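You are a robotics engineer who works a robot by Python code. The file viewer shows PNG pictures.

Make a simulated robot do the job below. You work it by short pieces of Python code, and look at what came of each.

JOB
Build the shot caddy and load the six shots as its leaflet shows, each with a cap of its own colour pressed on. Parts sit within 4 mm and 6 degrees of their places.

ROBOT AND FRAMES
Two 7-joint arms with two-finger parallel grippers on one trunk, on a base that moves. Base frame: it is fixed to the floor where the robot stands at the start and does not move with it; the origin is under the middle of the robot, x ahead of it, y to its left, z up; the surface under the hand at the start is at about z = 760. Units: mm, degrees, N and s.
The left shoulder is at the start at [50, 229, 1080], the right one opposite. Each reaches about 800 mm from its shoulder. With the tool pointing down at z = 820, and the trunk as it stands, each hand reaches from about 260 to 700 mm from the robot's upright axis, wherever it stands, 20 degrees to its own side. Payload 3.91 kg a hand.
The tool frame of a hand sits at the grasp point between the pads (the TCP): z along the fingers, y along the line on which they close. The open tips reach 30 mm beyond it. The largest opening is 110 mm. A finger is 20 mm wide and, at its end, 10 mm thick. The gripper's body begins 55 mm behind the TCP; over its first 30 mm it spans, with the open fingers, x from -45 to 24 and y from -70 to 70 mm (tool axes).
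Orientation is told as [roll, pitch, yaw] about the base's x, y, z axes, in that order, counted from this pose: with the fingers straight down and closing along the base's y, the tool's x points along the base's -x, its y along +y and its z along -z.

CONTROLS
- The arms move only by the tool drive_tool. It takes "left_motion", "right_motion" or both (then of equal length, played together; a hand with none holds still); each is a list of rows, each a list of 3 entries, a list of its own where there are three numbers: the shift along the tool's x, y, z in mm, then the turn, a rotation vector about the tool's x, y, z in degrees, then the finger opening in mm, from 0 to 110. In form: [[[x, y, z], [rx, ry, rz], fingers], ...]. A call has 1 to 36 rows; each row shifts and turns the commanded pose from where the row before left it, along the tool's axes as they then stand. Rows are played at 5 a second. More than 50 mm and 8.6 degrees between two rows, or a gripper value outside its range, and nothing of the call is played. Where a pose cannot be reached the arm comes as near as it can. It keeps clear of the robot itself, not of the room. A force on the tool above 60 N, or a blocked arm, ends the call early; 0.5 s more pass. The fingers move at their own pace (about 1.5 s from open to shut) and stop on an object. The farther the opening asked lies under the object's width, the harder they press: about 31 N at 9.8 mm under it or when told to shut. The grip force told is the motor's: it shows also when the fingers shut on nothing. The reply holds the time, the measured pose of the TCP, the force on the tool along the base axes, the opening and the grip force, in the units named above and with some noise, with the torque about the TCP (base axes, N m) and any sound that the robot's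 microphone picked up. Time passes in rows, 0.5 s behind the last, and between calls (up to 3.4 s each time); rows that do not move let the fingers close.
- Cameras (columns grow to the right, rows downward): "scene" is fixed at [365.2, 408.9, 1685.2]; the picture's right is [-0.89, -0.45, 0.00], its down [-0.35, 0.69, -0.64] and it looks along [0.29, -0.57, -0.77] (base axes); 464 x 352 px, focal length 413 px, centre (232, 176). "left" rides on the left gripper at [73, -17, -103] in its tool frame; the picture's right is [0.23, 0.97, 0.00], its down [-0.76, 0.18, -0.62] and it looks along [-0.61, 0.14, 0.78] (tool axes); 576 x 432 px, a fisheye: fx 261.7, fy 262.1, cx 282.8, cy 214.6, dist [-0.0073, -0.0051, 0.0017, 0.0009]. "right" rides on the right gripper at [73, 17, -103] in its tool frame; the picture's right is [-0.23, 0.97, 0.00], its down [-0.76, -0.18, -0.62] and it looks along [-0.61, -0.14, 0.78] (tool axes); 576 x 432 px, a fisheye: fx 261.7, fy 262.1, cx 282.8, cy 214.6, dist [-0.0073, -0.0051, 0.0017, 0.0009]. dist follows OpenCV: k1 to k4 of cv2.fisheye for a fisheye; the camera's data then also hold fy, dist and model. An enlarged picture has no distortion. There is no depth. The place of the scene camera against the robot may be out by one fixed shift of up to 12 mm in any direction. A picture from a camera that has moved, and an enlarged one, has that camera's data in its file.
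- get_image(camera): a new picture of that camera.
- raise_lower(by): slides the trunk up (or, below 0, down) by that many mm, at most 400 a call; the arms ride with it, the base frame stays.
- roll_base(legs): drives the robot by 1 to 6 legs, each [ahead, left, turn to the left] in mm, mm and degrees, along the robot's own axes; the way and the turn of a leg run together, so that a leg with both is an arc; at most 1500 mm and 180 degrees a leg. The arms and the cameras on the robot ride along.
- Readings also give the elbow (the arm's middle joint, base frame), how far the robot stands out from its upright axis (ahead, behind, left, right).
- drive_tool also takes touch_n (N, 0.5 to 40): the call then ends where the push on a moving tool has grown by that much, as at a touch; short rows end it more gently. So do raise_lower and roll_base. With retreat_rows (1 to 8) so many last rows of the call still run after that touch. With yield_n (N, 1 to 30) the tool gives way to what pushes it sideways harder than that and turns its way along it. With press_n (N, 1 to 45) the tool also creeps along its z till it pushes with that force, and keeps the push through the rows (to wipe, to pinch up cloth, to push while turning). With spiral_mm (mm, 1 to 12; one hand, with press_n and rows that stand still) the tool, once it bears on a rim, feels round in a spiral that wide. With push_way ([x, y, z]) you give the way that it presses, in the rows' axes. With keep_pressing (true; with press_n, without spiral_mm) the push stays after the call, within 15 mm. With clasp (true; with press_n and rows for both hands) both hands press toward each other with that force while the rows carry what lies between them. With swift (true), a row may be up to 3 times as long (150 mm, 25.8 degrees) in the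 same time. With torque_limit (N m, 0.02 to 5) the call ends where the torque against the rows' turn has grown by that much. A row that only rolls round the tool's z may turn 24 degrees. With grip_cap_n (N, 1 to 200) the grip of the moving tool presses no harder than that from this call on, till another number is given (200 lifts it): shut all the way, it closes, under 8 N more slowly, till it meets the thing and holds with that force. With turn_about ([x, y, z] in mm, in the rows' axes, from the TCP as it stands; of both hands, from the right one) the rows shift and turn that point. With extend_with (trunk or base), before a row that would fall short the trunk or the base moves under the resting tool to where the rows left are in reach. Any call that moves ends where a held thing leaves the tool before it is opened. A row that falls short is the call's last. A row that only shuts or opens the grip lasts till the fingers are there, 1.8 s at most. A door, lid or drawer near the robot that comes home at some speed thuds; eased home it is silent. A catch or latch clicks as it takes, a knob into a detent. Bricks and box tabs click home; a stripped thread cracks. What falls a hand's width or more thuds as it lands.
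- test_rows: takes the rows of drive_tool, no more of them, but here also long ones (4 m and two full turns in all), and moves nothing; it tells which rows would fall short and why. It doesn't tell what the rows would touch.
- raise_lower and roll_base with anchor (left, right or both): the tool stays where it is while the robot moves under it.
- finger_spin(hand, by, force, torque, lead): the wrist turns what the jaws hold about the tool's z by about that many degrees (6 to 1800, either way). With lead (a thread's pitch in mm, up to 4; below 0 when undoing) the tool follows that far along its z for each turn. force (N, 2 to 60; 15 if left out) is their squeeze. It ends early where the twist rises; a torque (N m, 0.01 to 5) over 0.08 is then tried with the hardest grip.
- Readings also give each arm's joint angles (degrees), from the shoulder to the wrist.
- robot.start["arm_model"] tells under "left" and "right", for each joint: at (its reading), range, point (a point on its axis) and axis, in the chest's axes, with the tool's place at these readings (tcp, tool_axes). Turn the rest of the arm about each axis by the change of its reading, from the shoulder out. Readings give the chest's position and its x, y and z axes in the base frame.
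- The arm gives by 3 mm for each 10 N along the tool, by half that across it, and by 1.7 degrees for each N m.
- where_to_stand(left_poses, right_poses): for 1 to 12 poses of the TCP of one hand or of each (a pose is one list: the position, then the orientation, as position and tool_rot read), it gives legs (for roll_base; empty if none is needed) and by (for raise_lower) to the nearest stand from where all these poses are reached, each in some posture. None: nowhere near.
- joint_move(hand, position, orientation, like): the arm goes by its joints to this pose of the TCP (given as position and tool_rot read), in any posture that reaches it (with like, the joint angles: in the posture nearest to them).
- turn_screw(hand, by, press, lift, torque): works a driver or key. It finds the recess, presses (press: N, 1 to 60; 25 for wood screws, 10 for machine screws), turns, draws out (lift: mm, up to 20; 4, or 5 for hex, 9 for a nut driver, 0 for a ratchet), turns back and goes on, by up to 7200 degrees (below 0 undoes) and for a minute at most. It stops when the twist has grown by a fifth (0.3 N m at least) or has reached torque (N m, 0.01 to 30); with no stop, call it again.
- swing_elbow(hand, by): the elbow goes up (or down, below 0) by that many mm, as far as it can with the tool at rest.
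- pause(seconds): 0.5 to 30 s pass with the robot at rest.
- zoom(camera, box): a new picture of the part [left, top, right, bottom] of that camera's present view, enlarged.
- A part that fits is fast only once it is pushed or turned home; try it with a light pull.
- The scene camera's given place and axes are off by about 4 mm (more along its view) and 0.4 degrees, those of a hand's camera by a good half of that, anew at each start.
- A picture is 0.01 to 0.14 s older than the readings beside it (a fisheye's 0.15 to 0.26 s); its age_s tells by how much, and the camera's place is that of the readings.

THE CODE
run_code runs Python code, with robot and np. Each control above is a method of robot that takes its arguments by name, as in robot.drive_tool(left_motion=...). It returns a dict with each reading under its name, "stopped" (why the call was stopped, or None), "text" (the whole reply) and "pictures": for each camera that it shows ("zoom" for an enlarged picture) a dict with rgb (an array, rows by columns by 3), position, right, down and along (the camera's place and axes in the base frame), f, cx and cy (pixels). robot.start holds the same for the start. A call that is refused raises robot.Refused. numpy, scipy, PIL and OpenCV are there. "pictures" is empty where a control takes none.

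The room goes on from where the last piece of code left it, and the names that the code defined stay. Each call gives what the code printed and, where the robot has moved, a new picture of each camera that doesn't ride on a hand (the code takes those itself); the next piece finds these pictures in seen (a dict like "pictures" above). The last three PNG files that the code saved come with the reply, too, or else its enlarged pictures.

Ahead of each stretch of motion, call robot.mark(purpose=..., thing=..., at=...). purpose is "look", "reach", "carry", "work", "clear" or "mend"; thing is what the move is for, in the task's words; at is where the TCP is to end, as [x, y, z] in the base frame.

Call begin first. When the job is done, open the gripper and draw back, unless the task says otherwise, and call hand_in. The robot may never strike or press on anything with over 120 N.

Request:
begin()

```text
The code runs in /workdir/runs/start0.
t: 0.0
left_position: [410.7, 68.6, 1007.3]
left_tool_rot: [0.1, 0.0, 0.0]
left_contact_force: [-0.5, -0.4, -0.1]
left_torque: [0.01, 0.01, 0.0]
left_gripper_width: 109.9
left_finger_force: 0.1
left_joint angles: [98.2, 26.6, -78.2, 102.9, -79.2, 103.3, -101.7]
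left_elbow: [332.7, 349.1, 1125.2]
right_position: [397.7, -260.7, 1069.5]
right_tool_rot: [-0.1, -0.1, 0.0]
right_contact_force: [0.1, 0.8, 0.2]
right_torque: [0.01, 0.0, -0.03]
right_gripper_width: 109.8
right_finger_force: 0.0
right_joint angles: [-21.6, 137.5, 34.4, 107.6, -47.3, 80.8, -142.5]
right_elbow: [150.9, -429.4, 1293.0]
trunk travel left (down, up): [-300.0, 203.0]
robot x, y, heading: [0.7, -0.0, -0.0]
stands out: [456.0, 295.0, 411.0, 505.0]
chest position: [-0.7, -1.1, 1080.4]
chest axes: [[1.0, 0.0, 0.0], [0.0, 1.0, 0.0], [0.0, 0.0, 1.0]]
at 0 s; pictures: scene
```

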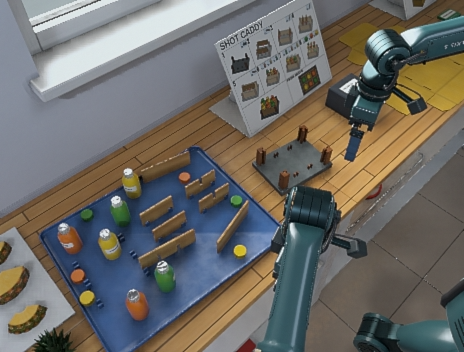

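```python
from PIL import Image
import cv2, os
def save(p,name,scale=1):
    im=Image.fromarray(np.array(p['rgb']).astype(np.uint8))
    if scale!=1: im=im.resize((int(im.width*scale),int(im.height*scale)),Image.LANCZOS)
    im.save(name)
print(robot.start.keys())
print({k:v for k,v in robot.start['pictures']['scene'].items() if k!='rgb'})
z=robot.zoom(camera='scene',box=[205,0,340,140]); p=z['pictures']['zoom']; print(p['rgb'].shape,{k:v for k,v in p.items() if k!='rgb'}); save(p,'z1.png')
l=robot.get_image(camera='left'); save(l['pictures']['left'],'l.png')
r=robot.get_image(camera='right'); save(r['pictures']['right'],'r.png')
print(l['text'])
print({k:v for k,v in l['pictures']['left'].items() if k!='rgb'})
```

```text
dict_keys(['stopped', 'text', 't', 'left_position', 'left_tool_rot', 'left_contact_force', 'left_torque', 'left_gripper_width', 'left_finger_force', 'left_joint angles', 'left_elbow', 'right_position', 'right_tool_rot', 'right_contact_force', 'right_torque', 'right_gripper_width', 'right_finger_force', 'right_joint angles', 'right_elbow', 'trunk travel left (down, up)', 'robot x, y, heading', 'stands out', 'chest position', 'chest axes', 'pictures', 'arm_model'])
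{'position': array([ 365.2,  408.9, 1685.2]), 'right': array([-0.8931, -0.4499,  0.    ]), 'down': array([-0.3475,  0.6899, -0.6351]), 'along': array([ 0.2857, -0.5672, -0.7724]), 'f': 413.0, 'cx': 232.0, 'cy': 176.0, 'age_s': 0.077}
(352, 464, 3) {'position': array([ 365.2,  408.9, 1685.2]), 'right': array([-0.8931, -0.4499,  0.    ]), 'down': array([-0.3475,  0.6899, -0.6351]), 'along': array([ 0.2857, -0.5672, -0.7724]), 'f': 1038.5, 'cx': 130.2, 'cy': 442.5, 'age_s': 0.077}
taken
{'position': array([ 338.6,   50.6, 1111.2]), 'right': array([-0.2277,  0.9737,  0.0013]), 'down': array([0.7608, 0.1771, 0.6243]), 'along': array([ 0.6077,  0.1431, -0.7812]), 'f': 261.7, 'cx': 282.8, 'cy': 214.6, 'fy': 262.1, 'dist': array([-0.0073, -0.0051,  0.0017,  0.0009]), 'model': 'fisheye', 'age_s': 0.193}
at 0 s; pictures: z1.png, l.png, r.png
```

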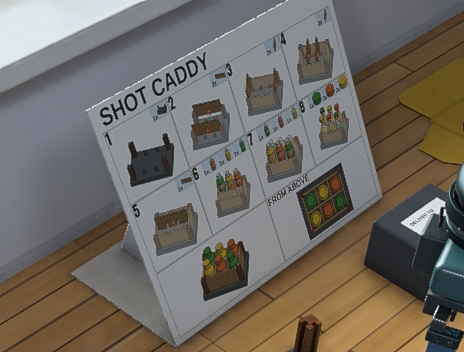

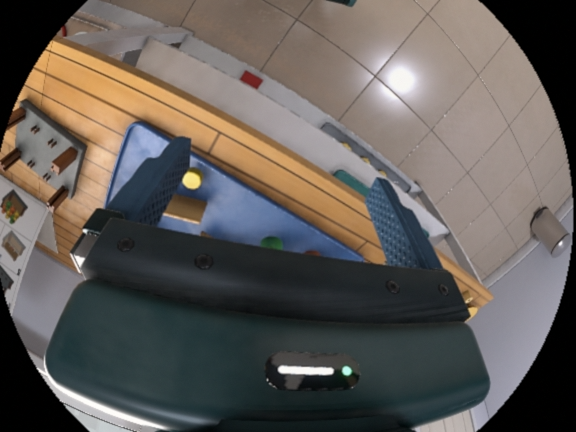

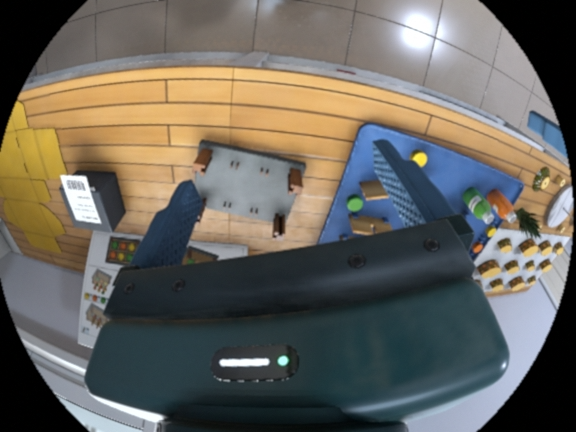

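```python
def Z(cam,box,name=None,scale=1):
    z=robot.zoom(camera=cam,box=box); p=z['pictures']['zoom']
    if name: save(p,name,scale)
    return p
def ZC(cam,c,w=77,name=None,scale=1):
    h=w*352/464 if cam=='scene' else w*432/576
    return Z(cam,[c[0]-w/2,c[1]-h/2,c[0]+w/2,c[1]+h/2],name,scale)
a=ZC('scene',(252,52),77,'a.png',2)
b=ZC('scene',(296,36),77,'b.png',2)
c=ZC('scene',(262,90),77,'c.png',2)
print(a['f'],a['cx'],a['cy'])
```

```text
2488.9 111.5 923.2
at 0 s; pictures: a.png, b.png, c.png
```

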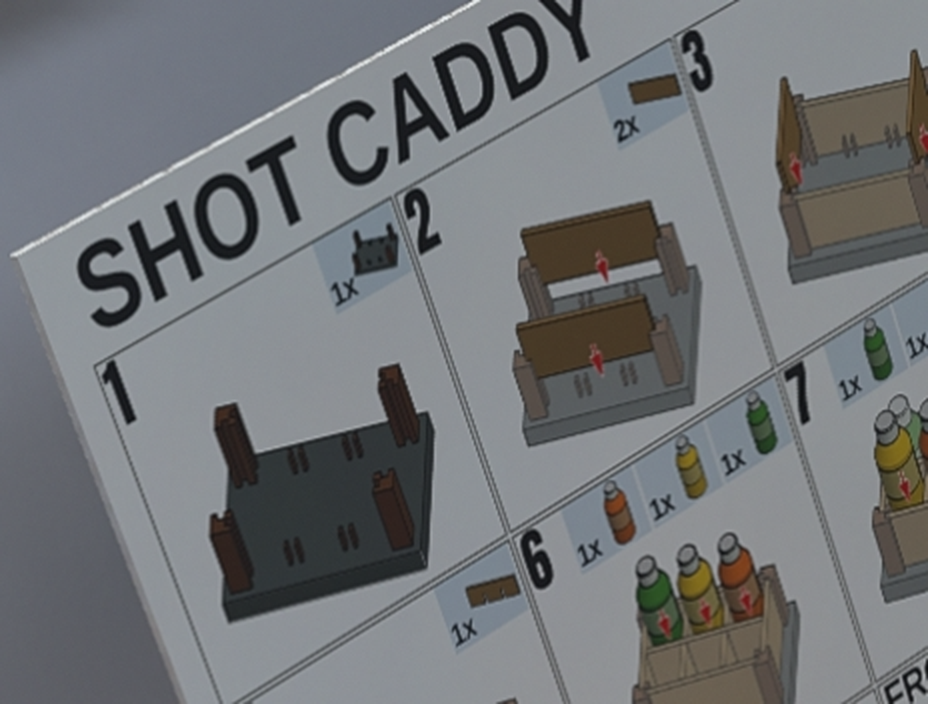

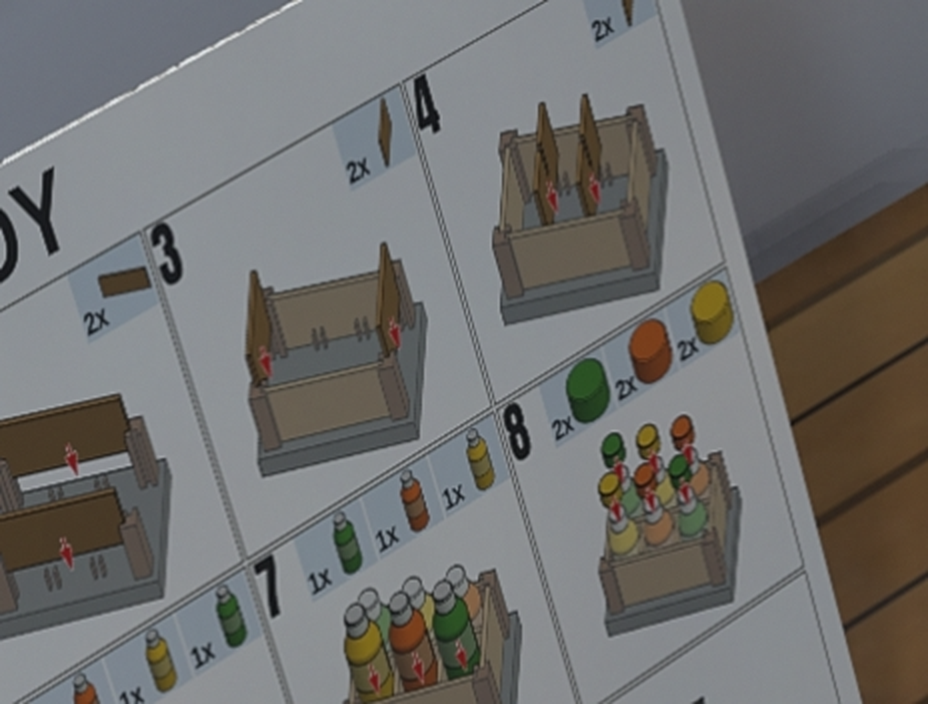

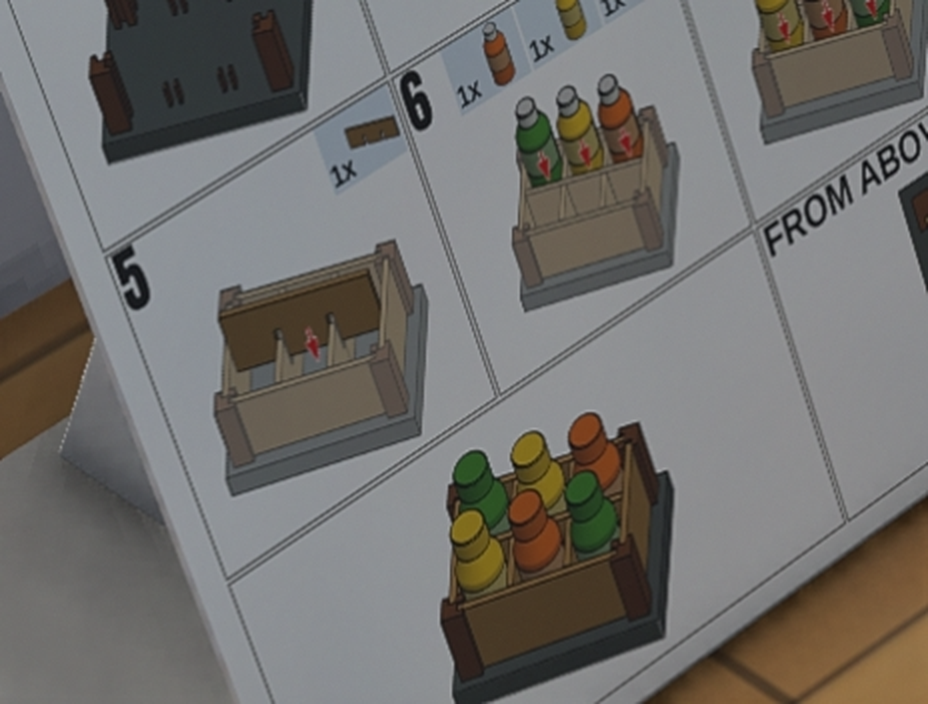

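```python
a=ZC('scene',(304,82),77,'a.png',2)
b=ZC('scene',(293,161),92,'b.png',2)
c=Z('scene',[30,140,300,345],'c.png',2)
```

```text
at 0 s; pictures: a.png, b.png, c.png
```

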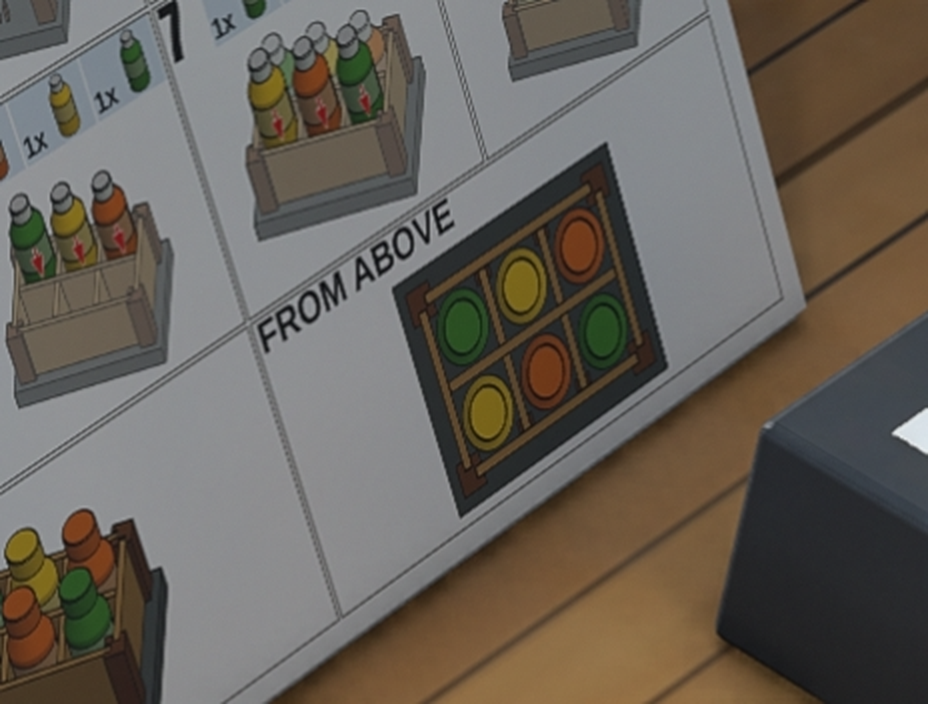

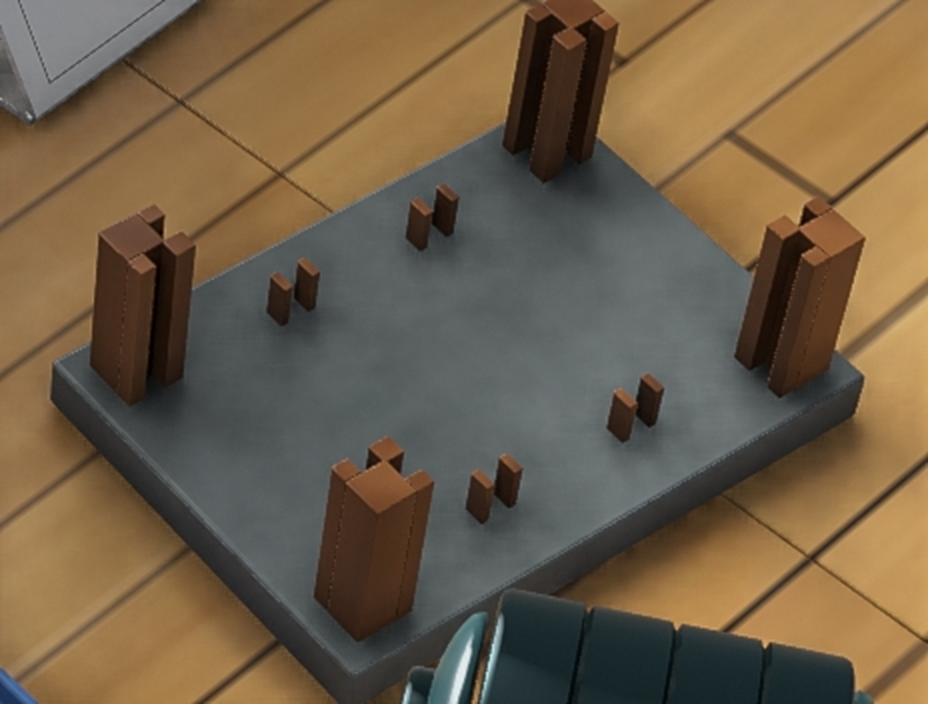

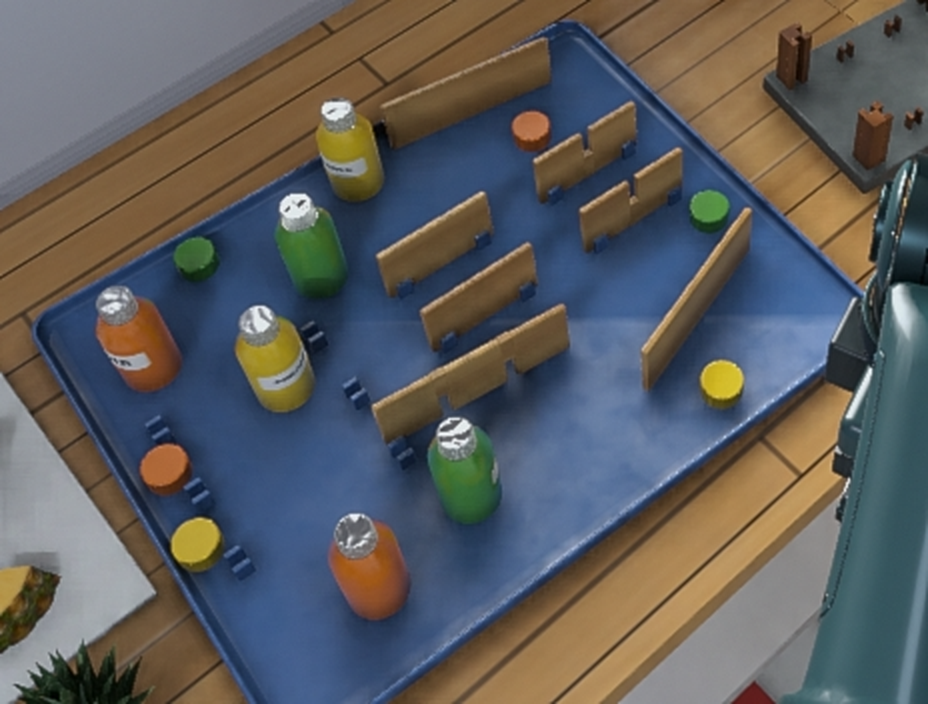

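```python
S={}
S['a']=ZC('scene',(168,165),77,'a.png',2)
S['b']=ZC('scene',(212,198),77,'b.png',2)
S['c']=ZC('scene',(164,220),77,'c.png',2)
```

```text
at 0 s; pictures: a.png, b.png, c.png
```

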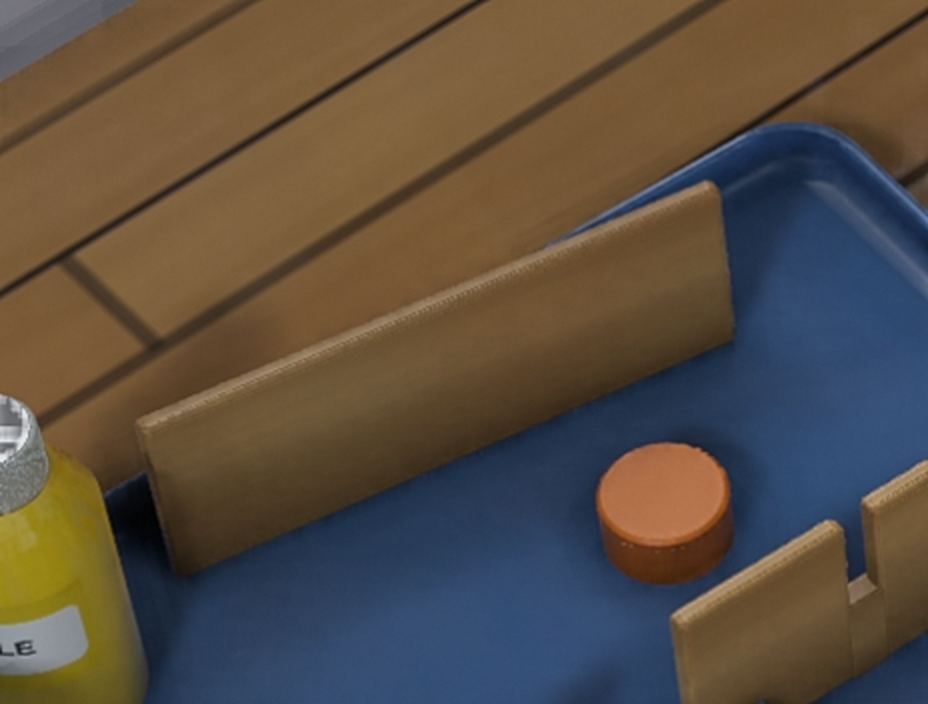

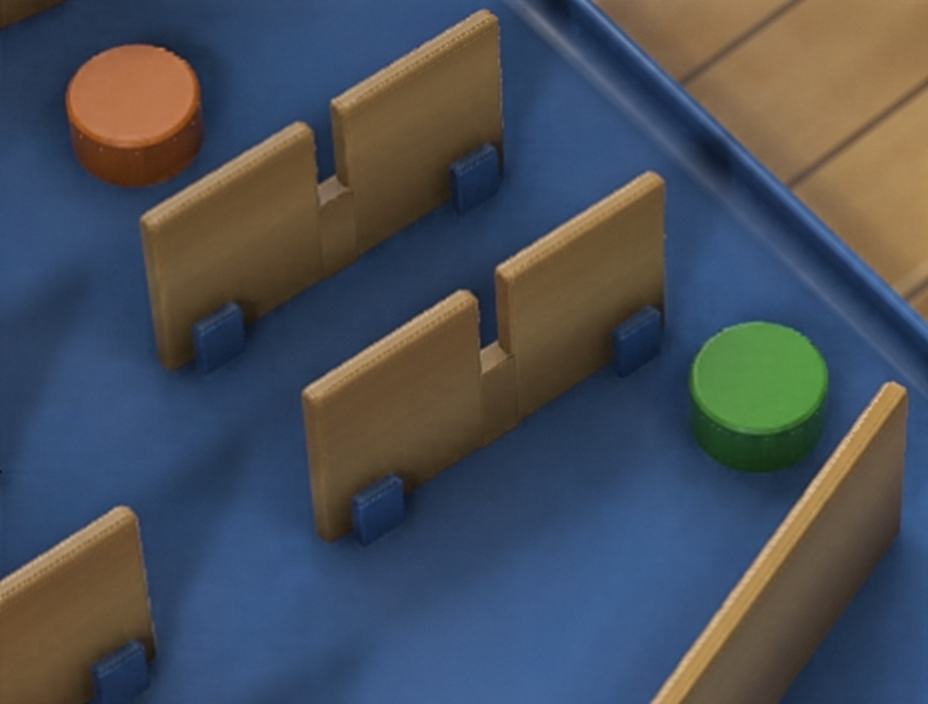

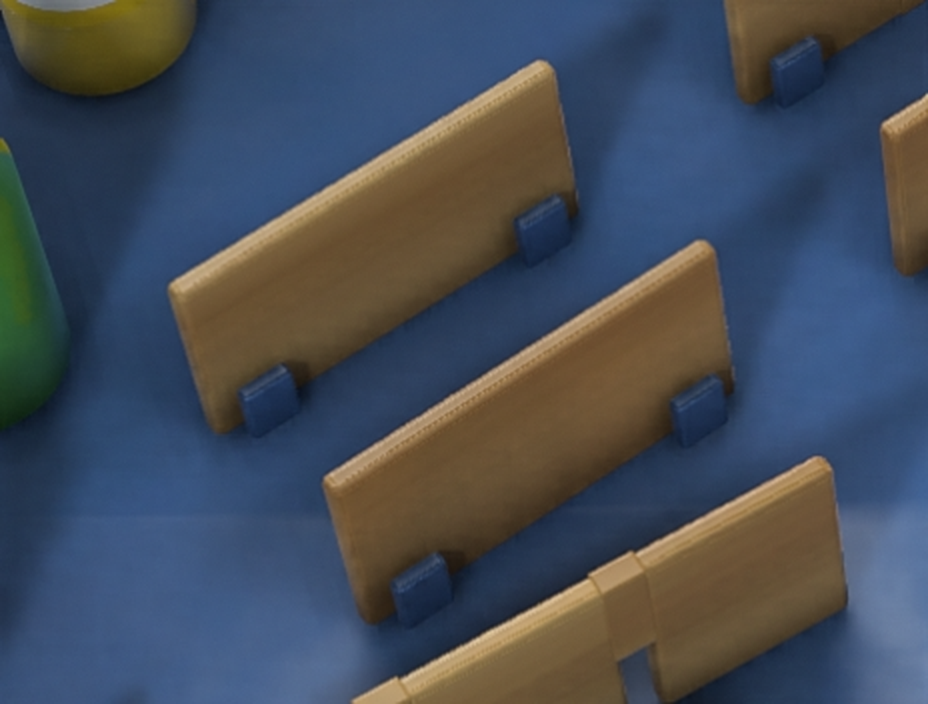

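```python
S['d']=ZC('scene',(232,228),77,'a.png',2)
S['e']=ZC('scene',(166,258),77,'b.png',2)
S['f']=ZC('scene',(92,272),90,'c.png',2)
```

```text
at 0 s; pictures: a.png, b.png, c.png
```

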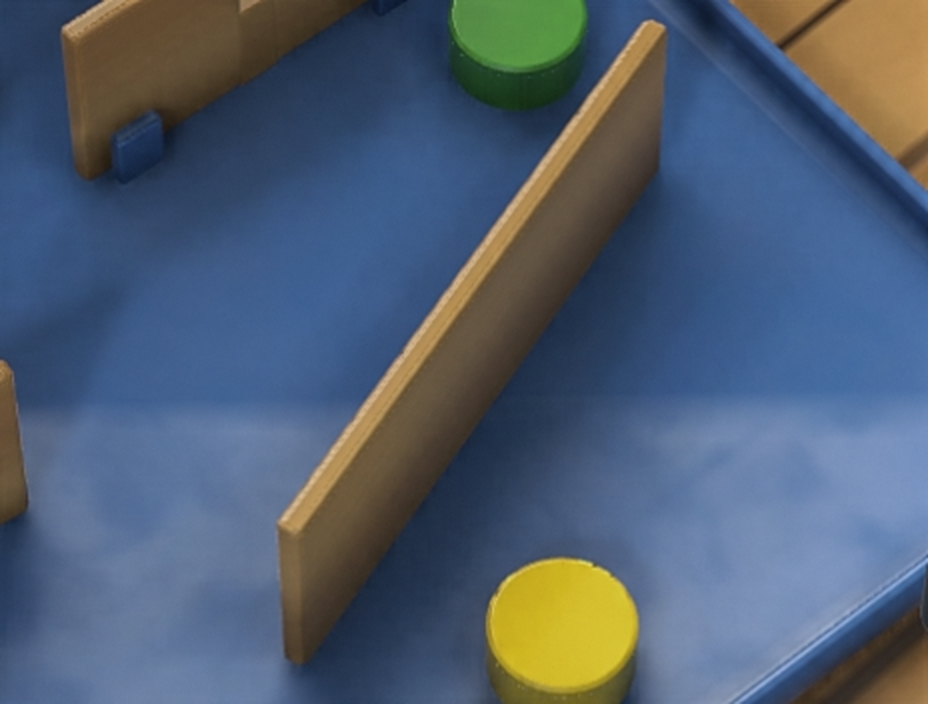

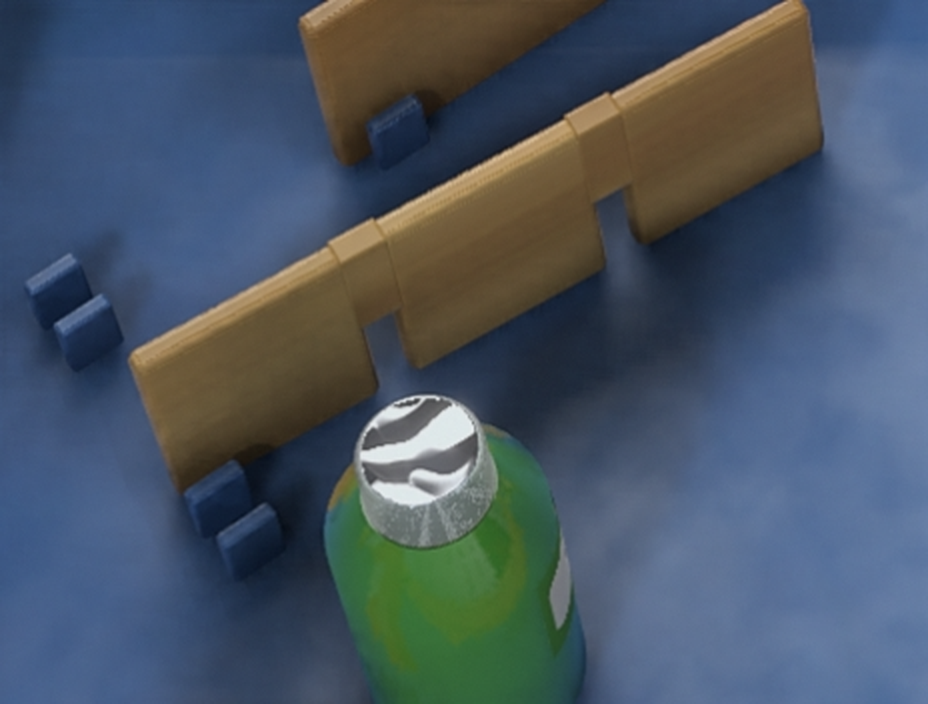

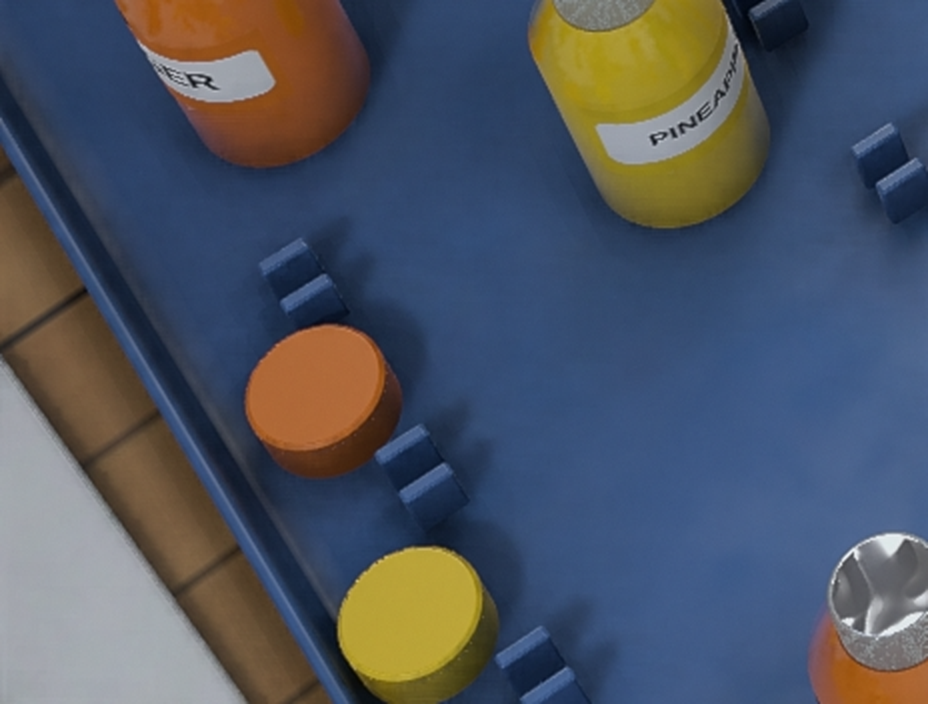

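```python
from scipy.spatial.transform import Rotation as Rot
from scipy.optimize import least_squares
np.set_printoptions(precision=1,suppress=True,linewidth=160)
def ray(p,u,v,s=1):
    u=u/s; v=v/s
    R=np.array([p['right'],p['down'],p['along']],float).T
    if p.get('model')=='fisheye':
        x=(u-p['cx'])/p['f']; y=(v-p['cy'])/p['fy']; td=np.hypot(x,y); th=td; k=p['dist']
        for i in range(20):
            th=td/(1+k[0]*th**2+k[1]*th**4+k[2]*th**6+k[3]*th**8)
        d=np.array([x/td*np.sin(th),y/td*np.sin(th),np.cos(th)])
    else:
        d=np.array([(u-p['cx'])/p['f'],(v-p['cy'])/p.get('fy',p['f']),1.])
    d=R@d
    return np.array(p['position'],float),d/np.linalg.norm(d)
def proj(p,X,s=1):
    X=np.atleast_2d(np.array(X,float))
    R=np.array([p['right'],p['down'],p['along']],float)
    c=(X-np.array(p['position']))@R.T
    if p.get('model')=='fisheye':
        r=np.hypot(c[:,0],c[:,1]); th=np.arctan2(r,c[:,2]); k=p['dist']
        td=th*(1+k[0]*th**2+k[1]*th**4+k[2]*th**6+k[3]*th**8)
        o=np.c_[p['cx']+p['f']*td*c[:,0]/r,p['cy']+p['fy']*td*c[:,1]/r]
    else:
        o=np.c_[p['cx']+p['f']*c[:,0]/c[:,2],p['cy']+p.get('fy',p['f'])*c[:,1]/c[:,2]]
    return o*s
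def onz(p,u,v,z,s=2):
    o,d=ray(p,u,v,s); return o+d*(z-o[2])/d[2]
def height(p,uvb,uvt,zb,s=2):
    B=onz(p,*uvb,zb,s); o,d=ray(p,*uvt,s)
    t=np.dot(B[:2]-o[:2],d[:2])/np.dot(d[:2],d[:2]); T=o+t*d
    return B,T
for nm,k,b,t in [('L1 left','a',(180,575),(145,432)),('L1 right','a',(735,338),(720,192)),
 ('L2 near','d',(303,662),(299,530)),('L2 far','d',(660,170),(667,30)),
 ('C1 l','b',(170,370),(152,225)),('C1 r','b',(505,165),(498,20)),
 ('C2 l','b',(330,542),(315,400)),('C2 r','b',(666,328),(663,180)),
 ('E1 l','c',(222,435),(182,298)),('E1 r','c',(579,212),(555,70)),
 ('E2 l','c',(372,625),(337,490)),('E2 r','c',(735,388),(714,250)),
 ('D l','e',(182,492),(140,368)),('D r','e',(824,145),(808,10))]:
    print(nm,*height(S[k],b,t,762))
S['base']=ZC('scene',(293,161),92)
for uv in [(52,362),(353,675),(863,375)]:
    print(onz(S['base'],*uv,776))
print(height(S['base'],(52,400),(52,362),760))
print(height(S['base'],(858,412),(863,375),760))
print(height(S['base'],(360,638),(378,513),776))
```

```text
L1 left [ 917.2 -132.   762. ] [ 916.8 -132.4  814.4]
L1 right [ 837.7 -255.4  762. ] [ 837.2 -255.7  814.7]
L2 near [623.1 -28.7 762. ] [622.7 -29.  815.7]
L2 far [ 609.6 -173.7  762. ] [ 609.7 -173.7  815.3]
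C1 l [ 778.4 -138.7  762. ] [ 778.  -139.   816.1]
C1 r [ 738.2 -226.3  762. ] [ 738.2 -226.3  815.2]
C2 l [ 722.3 -113.8  762. ] [ 722.3 -113.8  816.1]
C2 r [ 682.3 -200.6  762. ] [ 682.6 -200.4  817.1]
E1 l [835.5 -10.3 762. ] [835.3 -10.6 815. ]
E1 r [797.4 -95.8 762. ] [796.9 -96.2 815.5]
E2 l [780.1  14.8 762. ] [779.8  14.4 815.6]
E2 r [741.9 -71.1 762. ] [741.8 -71.1 815.3]
D l [768.4  93.1 762. ] [768.1  92.7 813.9]
D r [692.6 -35.3 762. ] [692.3 -35.5 815.6]
[ 672.7 -332.8  776. ]
[ 551.1 -266.5  776. ]
[ 460.6 -434.   776. ]
(array([ 671.8, -332.4,  760. ]), array([ 672.4, -332.1,  776.8]))
(array([ 459.1, -434.3,  760. ]), array([ 460.6, -434.2,  775.8]))
(array([ 554.2, -279.2,  776. ]), array([ 554.6, -279.1,  830.2]))
at 0 s; pictures: 017_zoom.png
```

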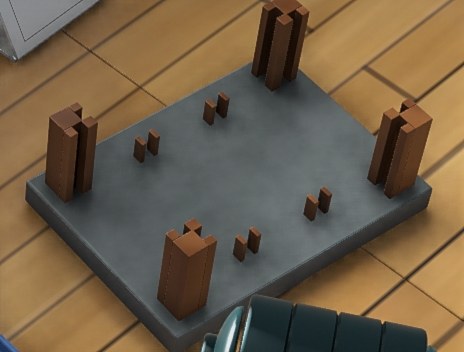

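```python
S['b1']=ZC('scene',(278,168),77,'a.png',2)
S['b2']=ZC('scene',(310,150),77,'b.png',2)
S['rb']=ZC('right',(250,190),140,'c.png',2)
print({k:v for k,v in S['rb'].items() if k!='rgb'},S['rb']['rgb'].shape)
print(robot.start['arm_model'])
```

```text
{'position': array([ 325.6, -242. , 1171.1]), 'right': array([ 0.2,  1. , -0. ]), 'down': array([ 0.8, -0.2,  0.6]), 'along': array([ 0.6, -0.1, -0.8]), 'f': 998.8, 'cx': 428.2, 'cy': 391.9, 'age_s': 0.228} (576, 576, 3)
{'left': {'at': [98.16, 26.62, -78.19, 102.88, -79.18, 103.3, -101.68], 'range': [[-66.0, 170.0], [-23.0, 147.0], [-147.0, 147.0], [2.0, 144.0], [-164.0, 164.0], [-115.0, 115.0], [-172.0, 172.0]], 'point': [[50.0, 164.6, 0.0], [50.0, 229.0, 0.0], [132.3, 270.7, 11.8], [332.4, 350.4, 44.6], [370.5, 263.7, 70.4], [410.8, 69.3, 117.3], [410.8, 69.3, 62.3]], 'axis': [[0.0, -1.0, 0.0], [-0.1419, 0.0, 0.9899], [-0.885, -0.448, -0.1269], [0.2297, -0.183, -0.9559], [-0.1976, 0.9529, -0.2299], [0.9792, 0.203, 0.0], [0.0, 0.0, 1.0]], 'slides': [False, False, False, False, False, False, False], 'tcp': [410.8, 69.3, -72.7], 'tool_axes': [[-1.0, -0.0005, 0.0], [-0.0005, 1.0, 0.0], [0.0, 0.0, -1.0]]}, 'right': {'at': [-21.57, 137.53, 34.36, 107.62, -47.32, 80.83, -142.5], 'range': [[-66.0, 170.0], [-23.0, 147.0], [-147.0, 147.0], [2.0, 144.0], [-164.0, 164.0], [-115.0, 115.0], [-172.0, 172.0]], 'point': [[50.0, -164.6, 0.0], [50.0, -229.0, 0.0], [75.2, -291.8, 63.8], [152.2, -430.0, 213.7], [238.1, -382.6, 211.8], [397.8, -260.0, 179.3], [397.8, -260.0, 124.3]], 'axis': [[0.0, -1.0, 0.0], [-0.9299, 0.0, 0.3677], [0.2713, -0.6751, 0.686], [-0.3198, 0.609, 0.7258], [0.7831, 0.6011, -0.1593], [-0.6089, 0.7932, 0.0001], [0.0, 0.0002, -1.0]], 'slides': [False, False, False, False, False, False, False], 'tcp': [397.8, -259.9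, -10.7], 'tool_axes': [[-1.0, -0.0001, 0.0], [-0.0001, 1.0, 0.0002], [0.0, 0.0002, -1.0]]}}
at 0 s; pictures: a.png, b.png, c.png
```

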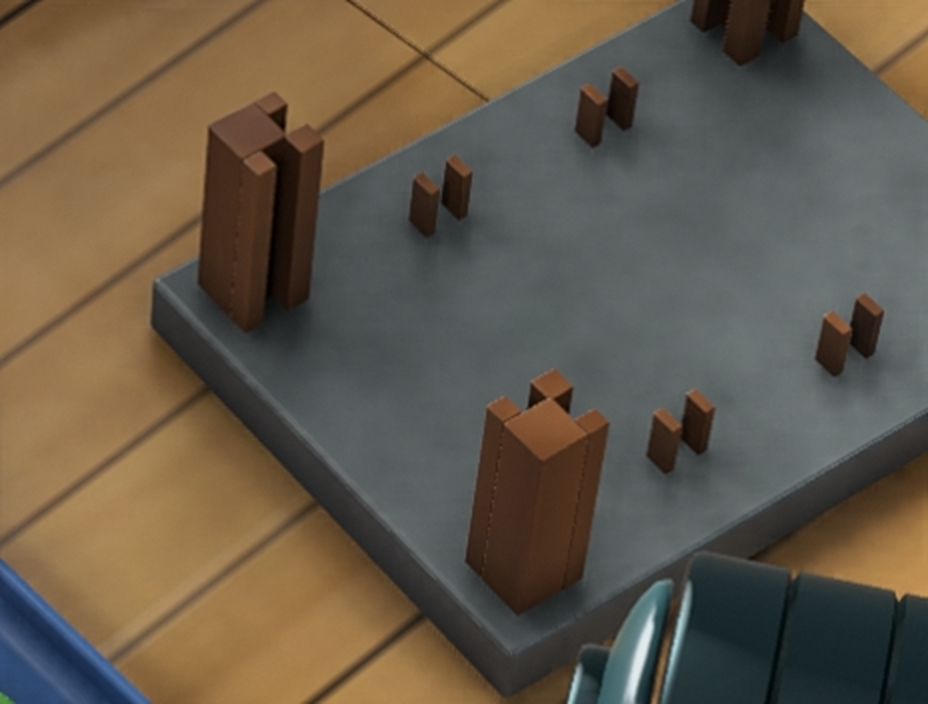

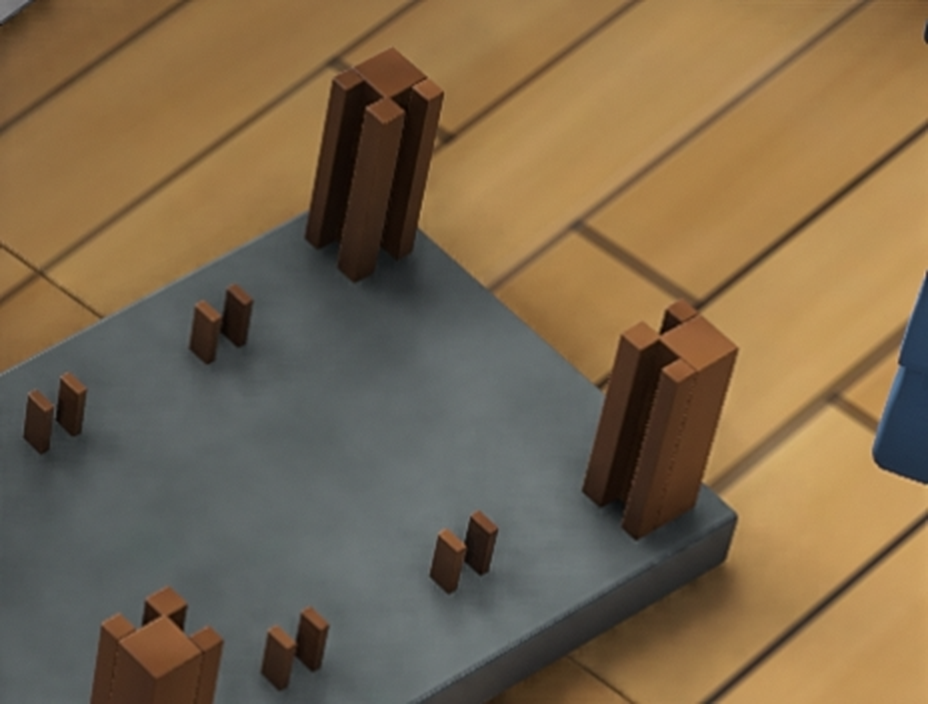

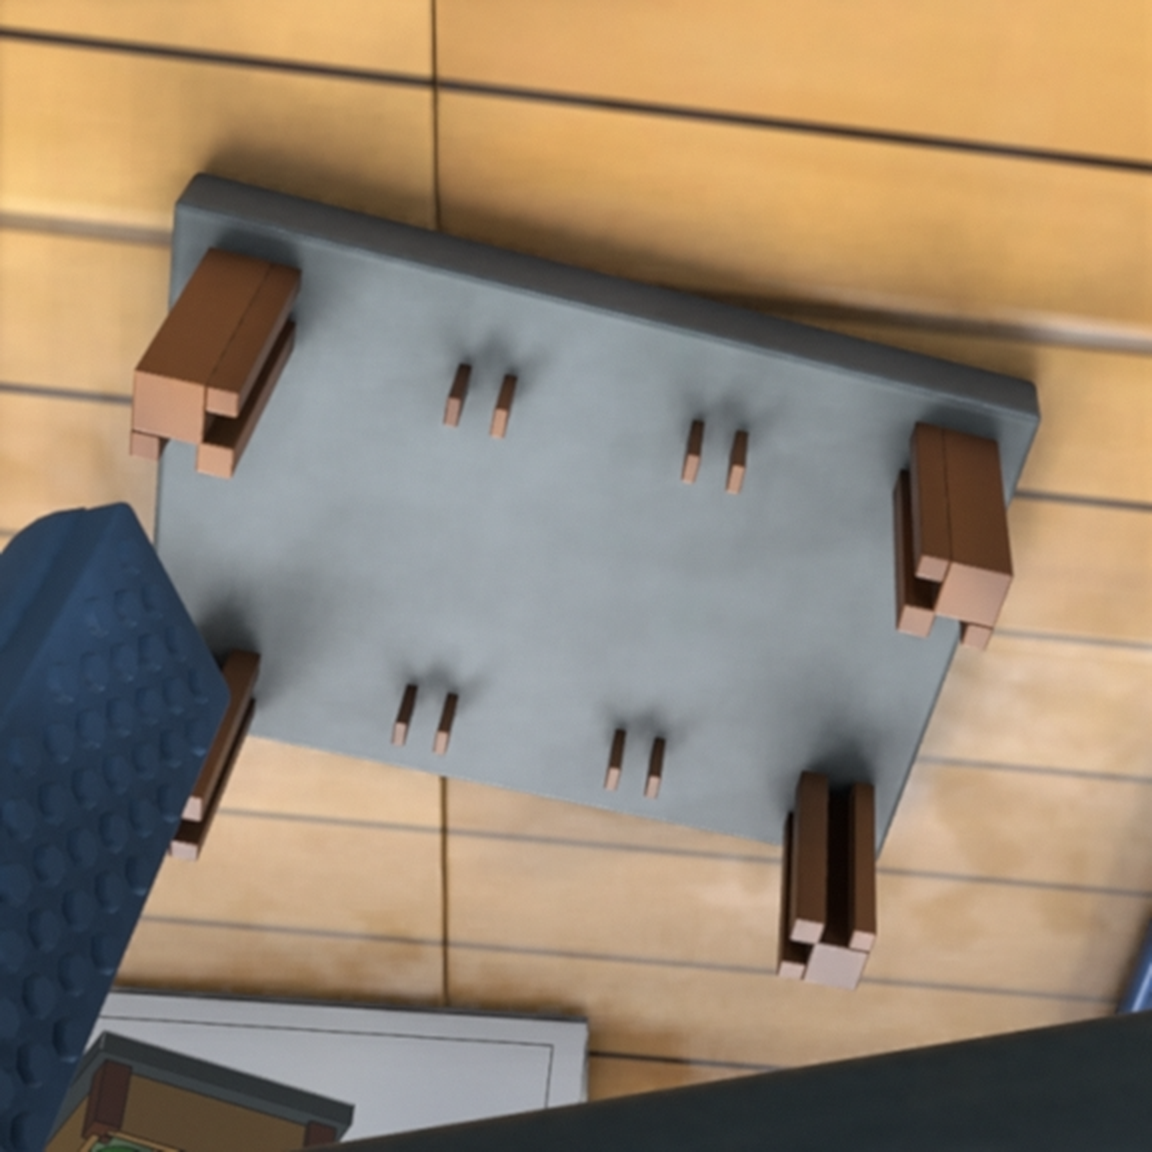

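```python
from scipy.ndimage import map_coordinates, gaussian_filter
np.set_printoptions(precision=2,suppress=True,linewidth=170)
def Rz(a): 
    a=np.radians(a); return np.array([[np.cos(a),-np.sin(a),0],[np.sin(a),np.cos(a),0],[0,0,1.]])
def box(lo,hi,R=np.eye(3),t=np.zeros(3)):
    lo=np.array(lo,float);hi=np.array(hi,float)
    return (np.minimum(lo,hi),np.maximum(lo,hi),np.array(R),np.array(t,float))
EDG=[(i,j) for i in range(8) for j in range(i+1,8) if bin(i^j).count('1')==1]
def corners(b):
    lo,hi,R,t=b
    c=np.array([[ (hi if (i>>k)&1 else lo)[k] for k in range(3)] for i in range(8)])
    return c@R.T+t
def visible(P,o,boxes,eps=0.15):
    vis=np.ones(len(P),bool)
    for lo,hi,R,t in boxes:
        oo=(o-t)@R; pp=(P-t)@R; d=pp-oo
        with np.errstate(divide='ignore',invalid='ignore'):
            t1=(lo+eps-oo)/d; t2=(hi-eps-oo)/d
        tn=np.minimum(t1,t2).max(1); tf=np.maximum(t1,t2).min(1)
        vis&=~((tn<tf)&(tn<1)&(tf>0))
    return vis
def edge_samples(boxes,step=1.5,marg=0.7):
    out=[]
    for bi,b in enumerate(boxes):
        c=corners(b)
        for (i,j) in EDG:
            L=np.linalg.norm(c[i]-c[j])
            if L<2*marg+0.2: continue
            n=int(min(max(2,L/step),24))
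            for s in np.linspace(marg/L,1-marg/L,n): out.append((bi,i,j,s))
    return np.array(out)
def sample_pts(boxes,sm):
    C=np.array([corners(b) for b in boxes]); bi=sm[:,0].astype(int)
    A=C[bi,sm[:,1].astype(int)];B=C[bi,sm[:,2].astype(int)]
    return A+(B-A)*sm[:,3:4],(B-A)/np.linalg.norm(B-A,axis=1,keepdims=True)
def overlay(p,boxes,name,scale=2,occ=[],pts=None,col=(0,255,0)):
    im=cv2.resize(np.array(p['rgb']).astype(np.uint8),None,fx=scale,fy=scale,interpolation=cv2.INTER_CUBIC)
    if boxes:
        sm=[]
        for bi,b in enumerate(boxes):
            c=corners(b)
            for (i,j) in EDG:
                L=np.linalg.norm(c[i]-c[j])
                for s in np.linspace(0,1,int(L*1.5)+2): sm.append((bi,i,j,s))
        P,_=sample_pts(boxes,np.array(sm)); v=visible(P,np.array(p['position']),boxes+occ)
        P=P[v]; P=P[(P-p['position'])@p['along']>1]
        for u in proj(p,P,scale):
            x,y=int(np.floor(u[0])),int(np.floor(u[1]))
            if 0<=x<im.shape[1] and 0<=y<im.shape[0]: im[y,x]=col
    if pts is not None:
        for u in proj(p,pts,scale):
            x,y=int(np.floor(u[0])),int(np.floor(u[1]))
            if 0<=x<im.shape[1] and 0<=y<im.shape[0]: im[y,x]=(255,0,255)
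    Image.fromarray(im).save(name)
def find_edges(p,P,T,rng=3,thr=3.0,sig=0.7):
    key='_g%.1f'%sig
    if key not in p: p[key]=[gaussian_filter(np.array(p['rgb'])[:,:,c].astype(float),sig) for c in range(3)]
    G=p[key]; H,W=G[0].shape
    u=proj(p,P); u2=proj(p,P+T*0.5); t=u2-u; t/=np.linalg.norm(t,axis=1,keepdims=True)+1e-9
    n=np.c_[-t[:,1],t[:,0]]
    ks=np.arange(-rng-0.5,rng+0.51,0.25)
    prof=np.zeros((len(P),len(ks),3))
    for a in (-1,0,1):
        q=u[:,None,:]+n[:,None,:]*ks[None,:,None]+a*t[:,None,:]-0.5
        for c in range(3): prof[:,:,c]+=map_coordinates(G[c],[q[...,1],q[...,0]],order=1,mode='nearest')/3
    g=np.linalg.norm(prof[:,4:]-prof[:,:-4],axis=2); kk=ks[2:-2]
    i=np.argmax(g*np.exp(-0.5*(kk/(rng*1.2))**2),1); r=np.arange(len(P))
    for _ in range(4):
        i2=np.clip(i,1,len(kk)-2)
        i=np.where(g[r,i2+1]>g[r,i2],i2+1,np.where(g[r,i2-1]>g[r,i2],i2-1,i2))
    ok=(i>0)&(i<len(kk)-1)&(g[r,i]>thr)&(u[:,0]>rng+2)&(u[:,0]<W-rng-2)&(u[:,1]>rng+2)&(u[:,1]<H-rng-2)&((P-p['position'])@p['along']>1)
    i=np.clip(i,1,len(kk)-2); a,b,c=g[r,i-1],g[r,i],g[r,i+1]
    off=kk[i]+0.25*np.clip(0.5*(a-c)/(a-2*b+c-1e-9),-1,1)
    return u+n*off[:,None],n,ok,g[r,i]
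def shifted(p,dt=(0,0,0),dr=(0,0,0)):
    q=dict(p); R=Rot.from_rotvec(np.radians(dr)).as_matrix()
    q['position']=np.array(p['position'])+dt
    for k in ('right','down','along'): q[k]=R@np.array(p[k])
    return q
def caddy_boxes(q,pose):
    a,b,c,s,f,h,W,D,th,cx,cg,ct,cy0,cy1,ch=q
    R=Rz(pose[3]); t=np.array(pose[:3])
    B=[box([-W,-D,-th],[W,D,0],R,t)]
    for sx in (-1,1):
        for sy in (-1,1):
            m=np.array([sx,sy,1])
            for lo,hi in [([a,b,0],[a+c,b+c,h]),([a-f,b-f,0],[a,b,h]),([a-f,b+s,0],[a,b+c,h]),([a+s,b-f,0],[a+c,b,h]),
                          ([cx-cg/2-ct,cy0,0],[cx-cg/2,cy1,ch]),([cx+cg/2,cy0,0],[cx+cg/2+ct,cy1,ch])]:
                B.append(box(m*lo,m*hi,R,t))
    return B
obs=[('b1',(208,127),(-1,1,1,1)),('b1',(253,103),(-1,0,1,1)),('b1',(286,134),(-1,0,1,0)),('b1',(241,158),(-1,1,1,0)),
('b1',(504,424),(-1,1,-1,0)),('b1',(550,398),(-1,0,-1,0)),('b1',(587,434),(-1,0,-1,1)),('b1',(541,461),(-1,1,-1,1)),
('b2',(354,68),(1,0,1,1)),('b2',(393,47),(1,1,1,1)),('b2',(426,77),(1,1,1,0)),('b2',(387,98),(1,0,1,0)),
('b2',(660,337),(1,0,-1,0)),('b2',(700,315),(1,1,-1,0)),('b2',(738,347),(1,1,-1,1)),('b2',(697,370),(1,0,-1,1)),
('rb',(136,371),(1,1,-1,1)),('rb',(207,385),(1,0,-1,1)),('rb',(202,443),(1,0,-1,0)),('rb',(132,430),(1,1,-1,0)),
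('rb',(949,564),(-1,0,-1,1)),('rb',(1012,575),(-1,1,-1,1)),('rb',(996,627),(-1,1,-1,0)),('rb',(934,615),(-1,0,-1,0)),
('rb',(813,943),(-1,0,1,0)),('rb',(868,951),(-1,1,1,0)),('rb',(857,990),(-1,1,1,1)),('rb',(803,981),(-1,0,1,1))]
def res(x):
    r=[]
    for k,uv,(sx,ix,sy,iy) in obs:
        P=Rz(x[3])@np.array([sx*(x[4]+ix*x[6]),sy*(x[5]+iy*x[6]),0])+x[:3]
        p=S[k] if k=='rb' else shifted(S[k],x[7:10])
        r+=list(proj(p,P,2)[0]-uv)
    return np.r_[r,x[7:10]/8]
o=least_squares(res,[567,-383,830,-118,74,48,13,0,0,0]); print(o.x,np.std(o.fun))
```

```text
[ 559.65 -367.13  826.68 -118.58   74.25   48.06   12.89   -4.81    9.99  -12.83] 1.2284763643627186
at 0 s; pictures: none, as the robot has not moved
```

```python
def fit_edges(x0,model,views,prior=None,iters=(4,3,2,1.5),step=1.5,verbose=True,thr=3.0,fs=0.4):
    # model(x)->(boxes,occluders); views(x)->list of (picture, weight, mask function or None)
    x=np.array(x0,float)
    for rng in iters:
        B,O=model(x); sm=edge_samples(B,step); P,T=sample_pts(B,sm); M=[]
        for p,w,mk in views(x):
            v=visible(P,np.array(p['position']),B+O)
            e,n,ok,g=find_edges(p,P,T,rng,thr)
            k=v&ok
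            if mk is not None: k&=mk(e)
            M.append((k,e[k],n[k],np.sqrt(np.clip(g[k]/12,0,1))))
        def r(x):
            B,O=model(x); P,T=sample_pts(B,sm); out=[]
            for (p,w,mk),(k,e,n,gw) in zip(views(x),M):
                if k.sum(): out.append(w*gw*((proj(p,P[k])-e)*n).sum(1))
            out=np.concatenate(out); out=np.sign(out)*fs*np.sqrt(np.log1p((out/fs)**2))
            return np.r_[out,prior(x)] if prior else out
        o=least_squares(r,x,diff_step=None,max_nfev=25); x=o.x
    if verbose: print('n',[int(m[0].sum()) for m in M],'rms',np.sqrt(np.mean(o.fun**2)).round(3))
    return x
for k in ('b1','b2','rb'): find_edges(S[k],np.array([[560,-367,800.]]),np.array([[1,0,0.]]))
x0=np.r_[559.65,-367.13,772.7,-118.58, 74.25,48.06,12.89,7.6,6,54,95,69,16,24.7,7.6,2.5,40,46,16, -4.8,10,-12.8]
model=lambda x:(caddy_boxes(x[4:19],x[:4]),[])
views=lambda x:[(shifted(S['b1'],x[19:22]),1,None),(shifted(S['b2'],x[19:22]),1,None),(S['rb'],1,None)]
B,_=model(x0); V=views(x0)
overlay(V[0][0],B,'a.png');overlay(V[2][0],B,'c.png')
```

```text
at 0 s; pictures: a.png, c.png
```

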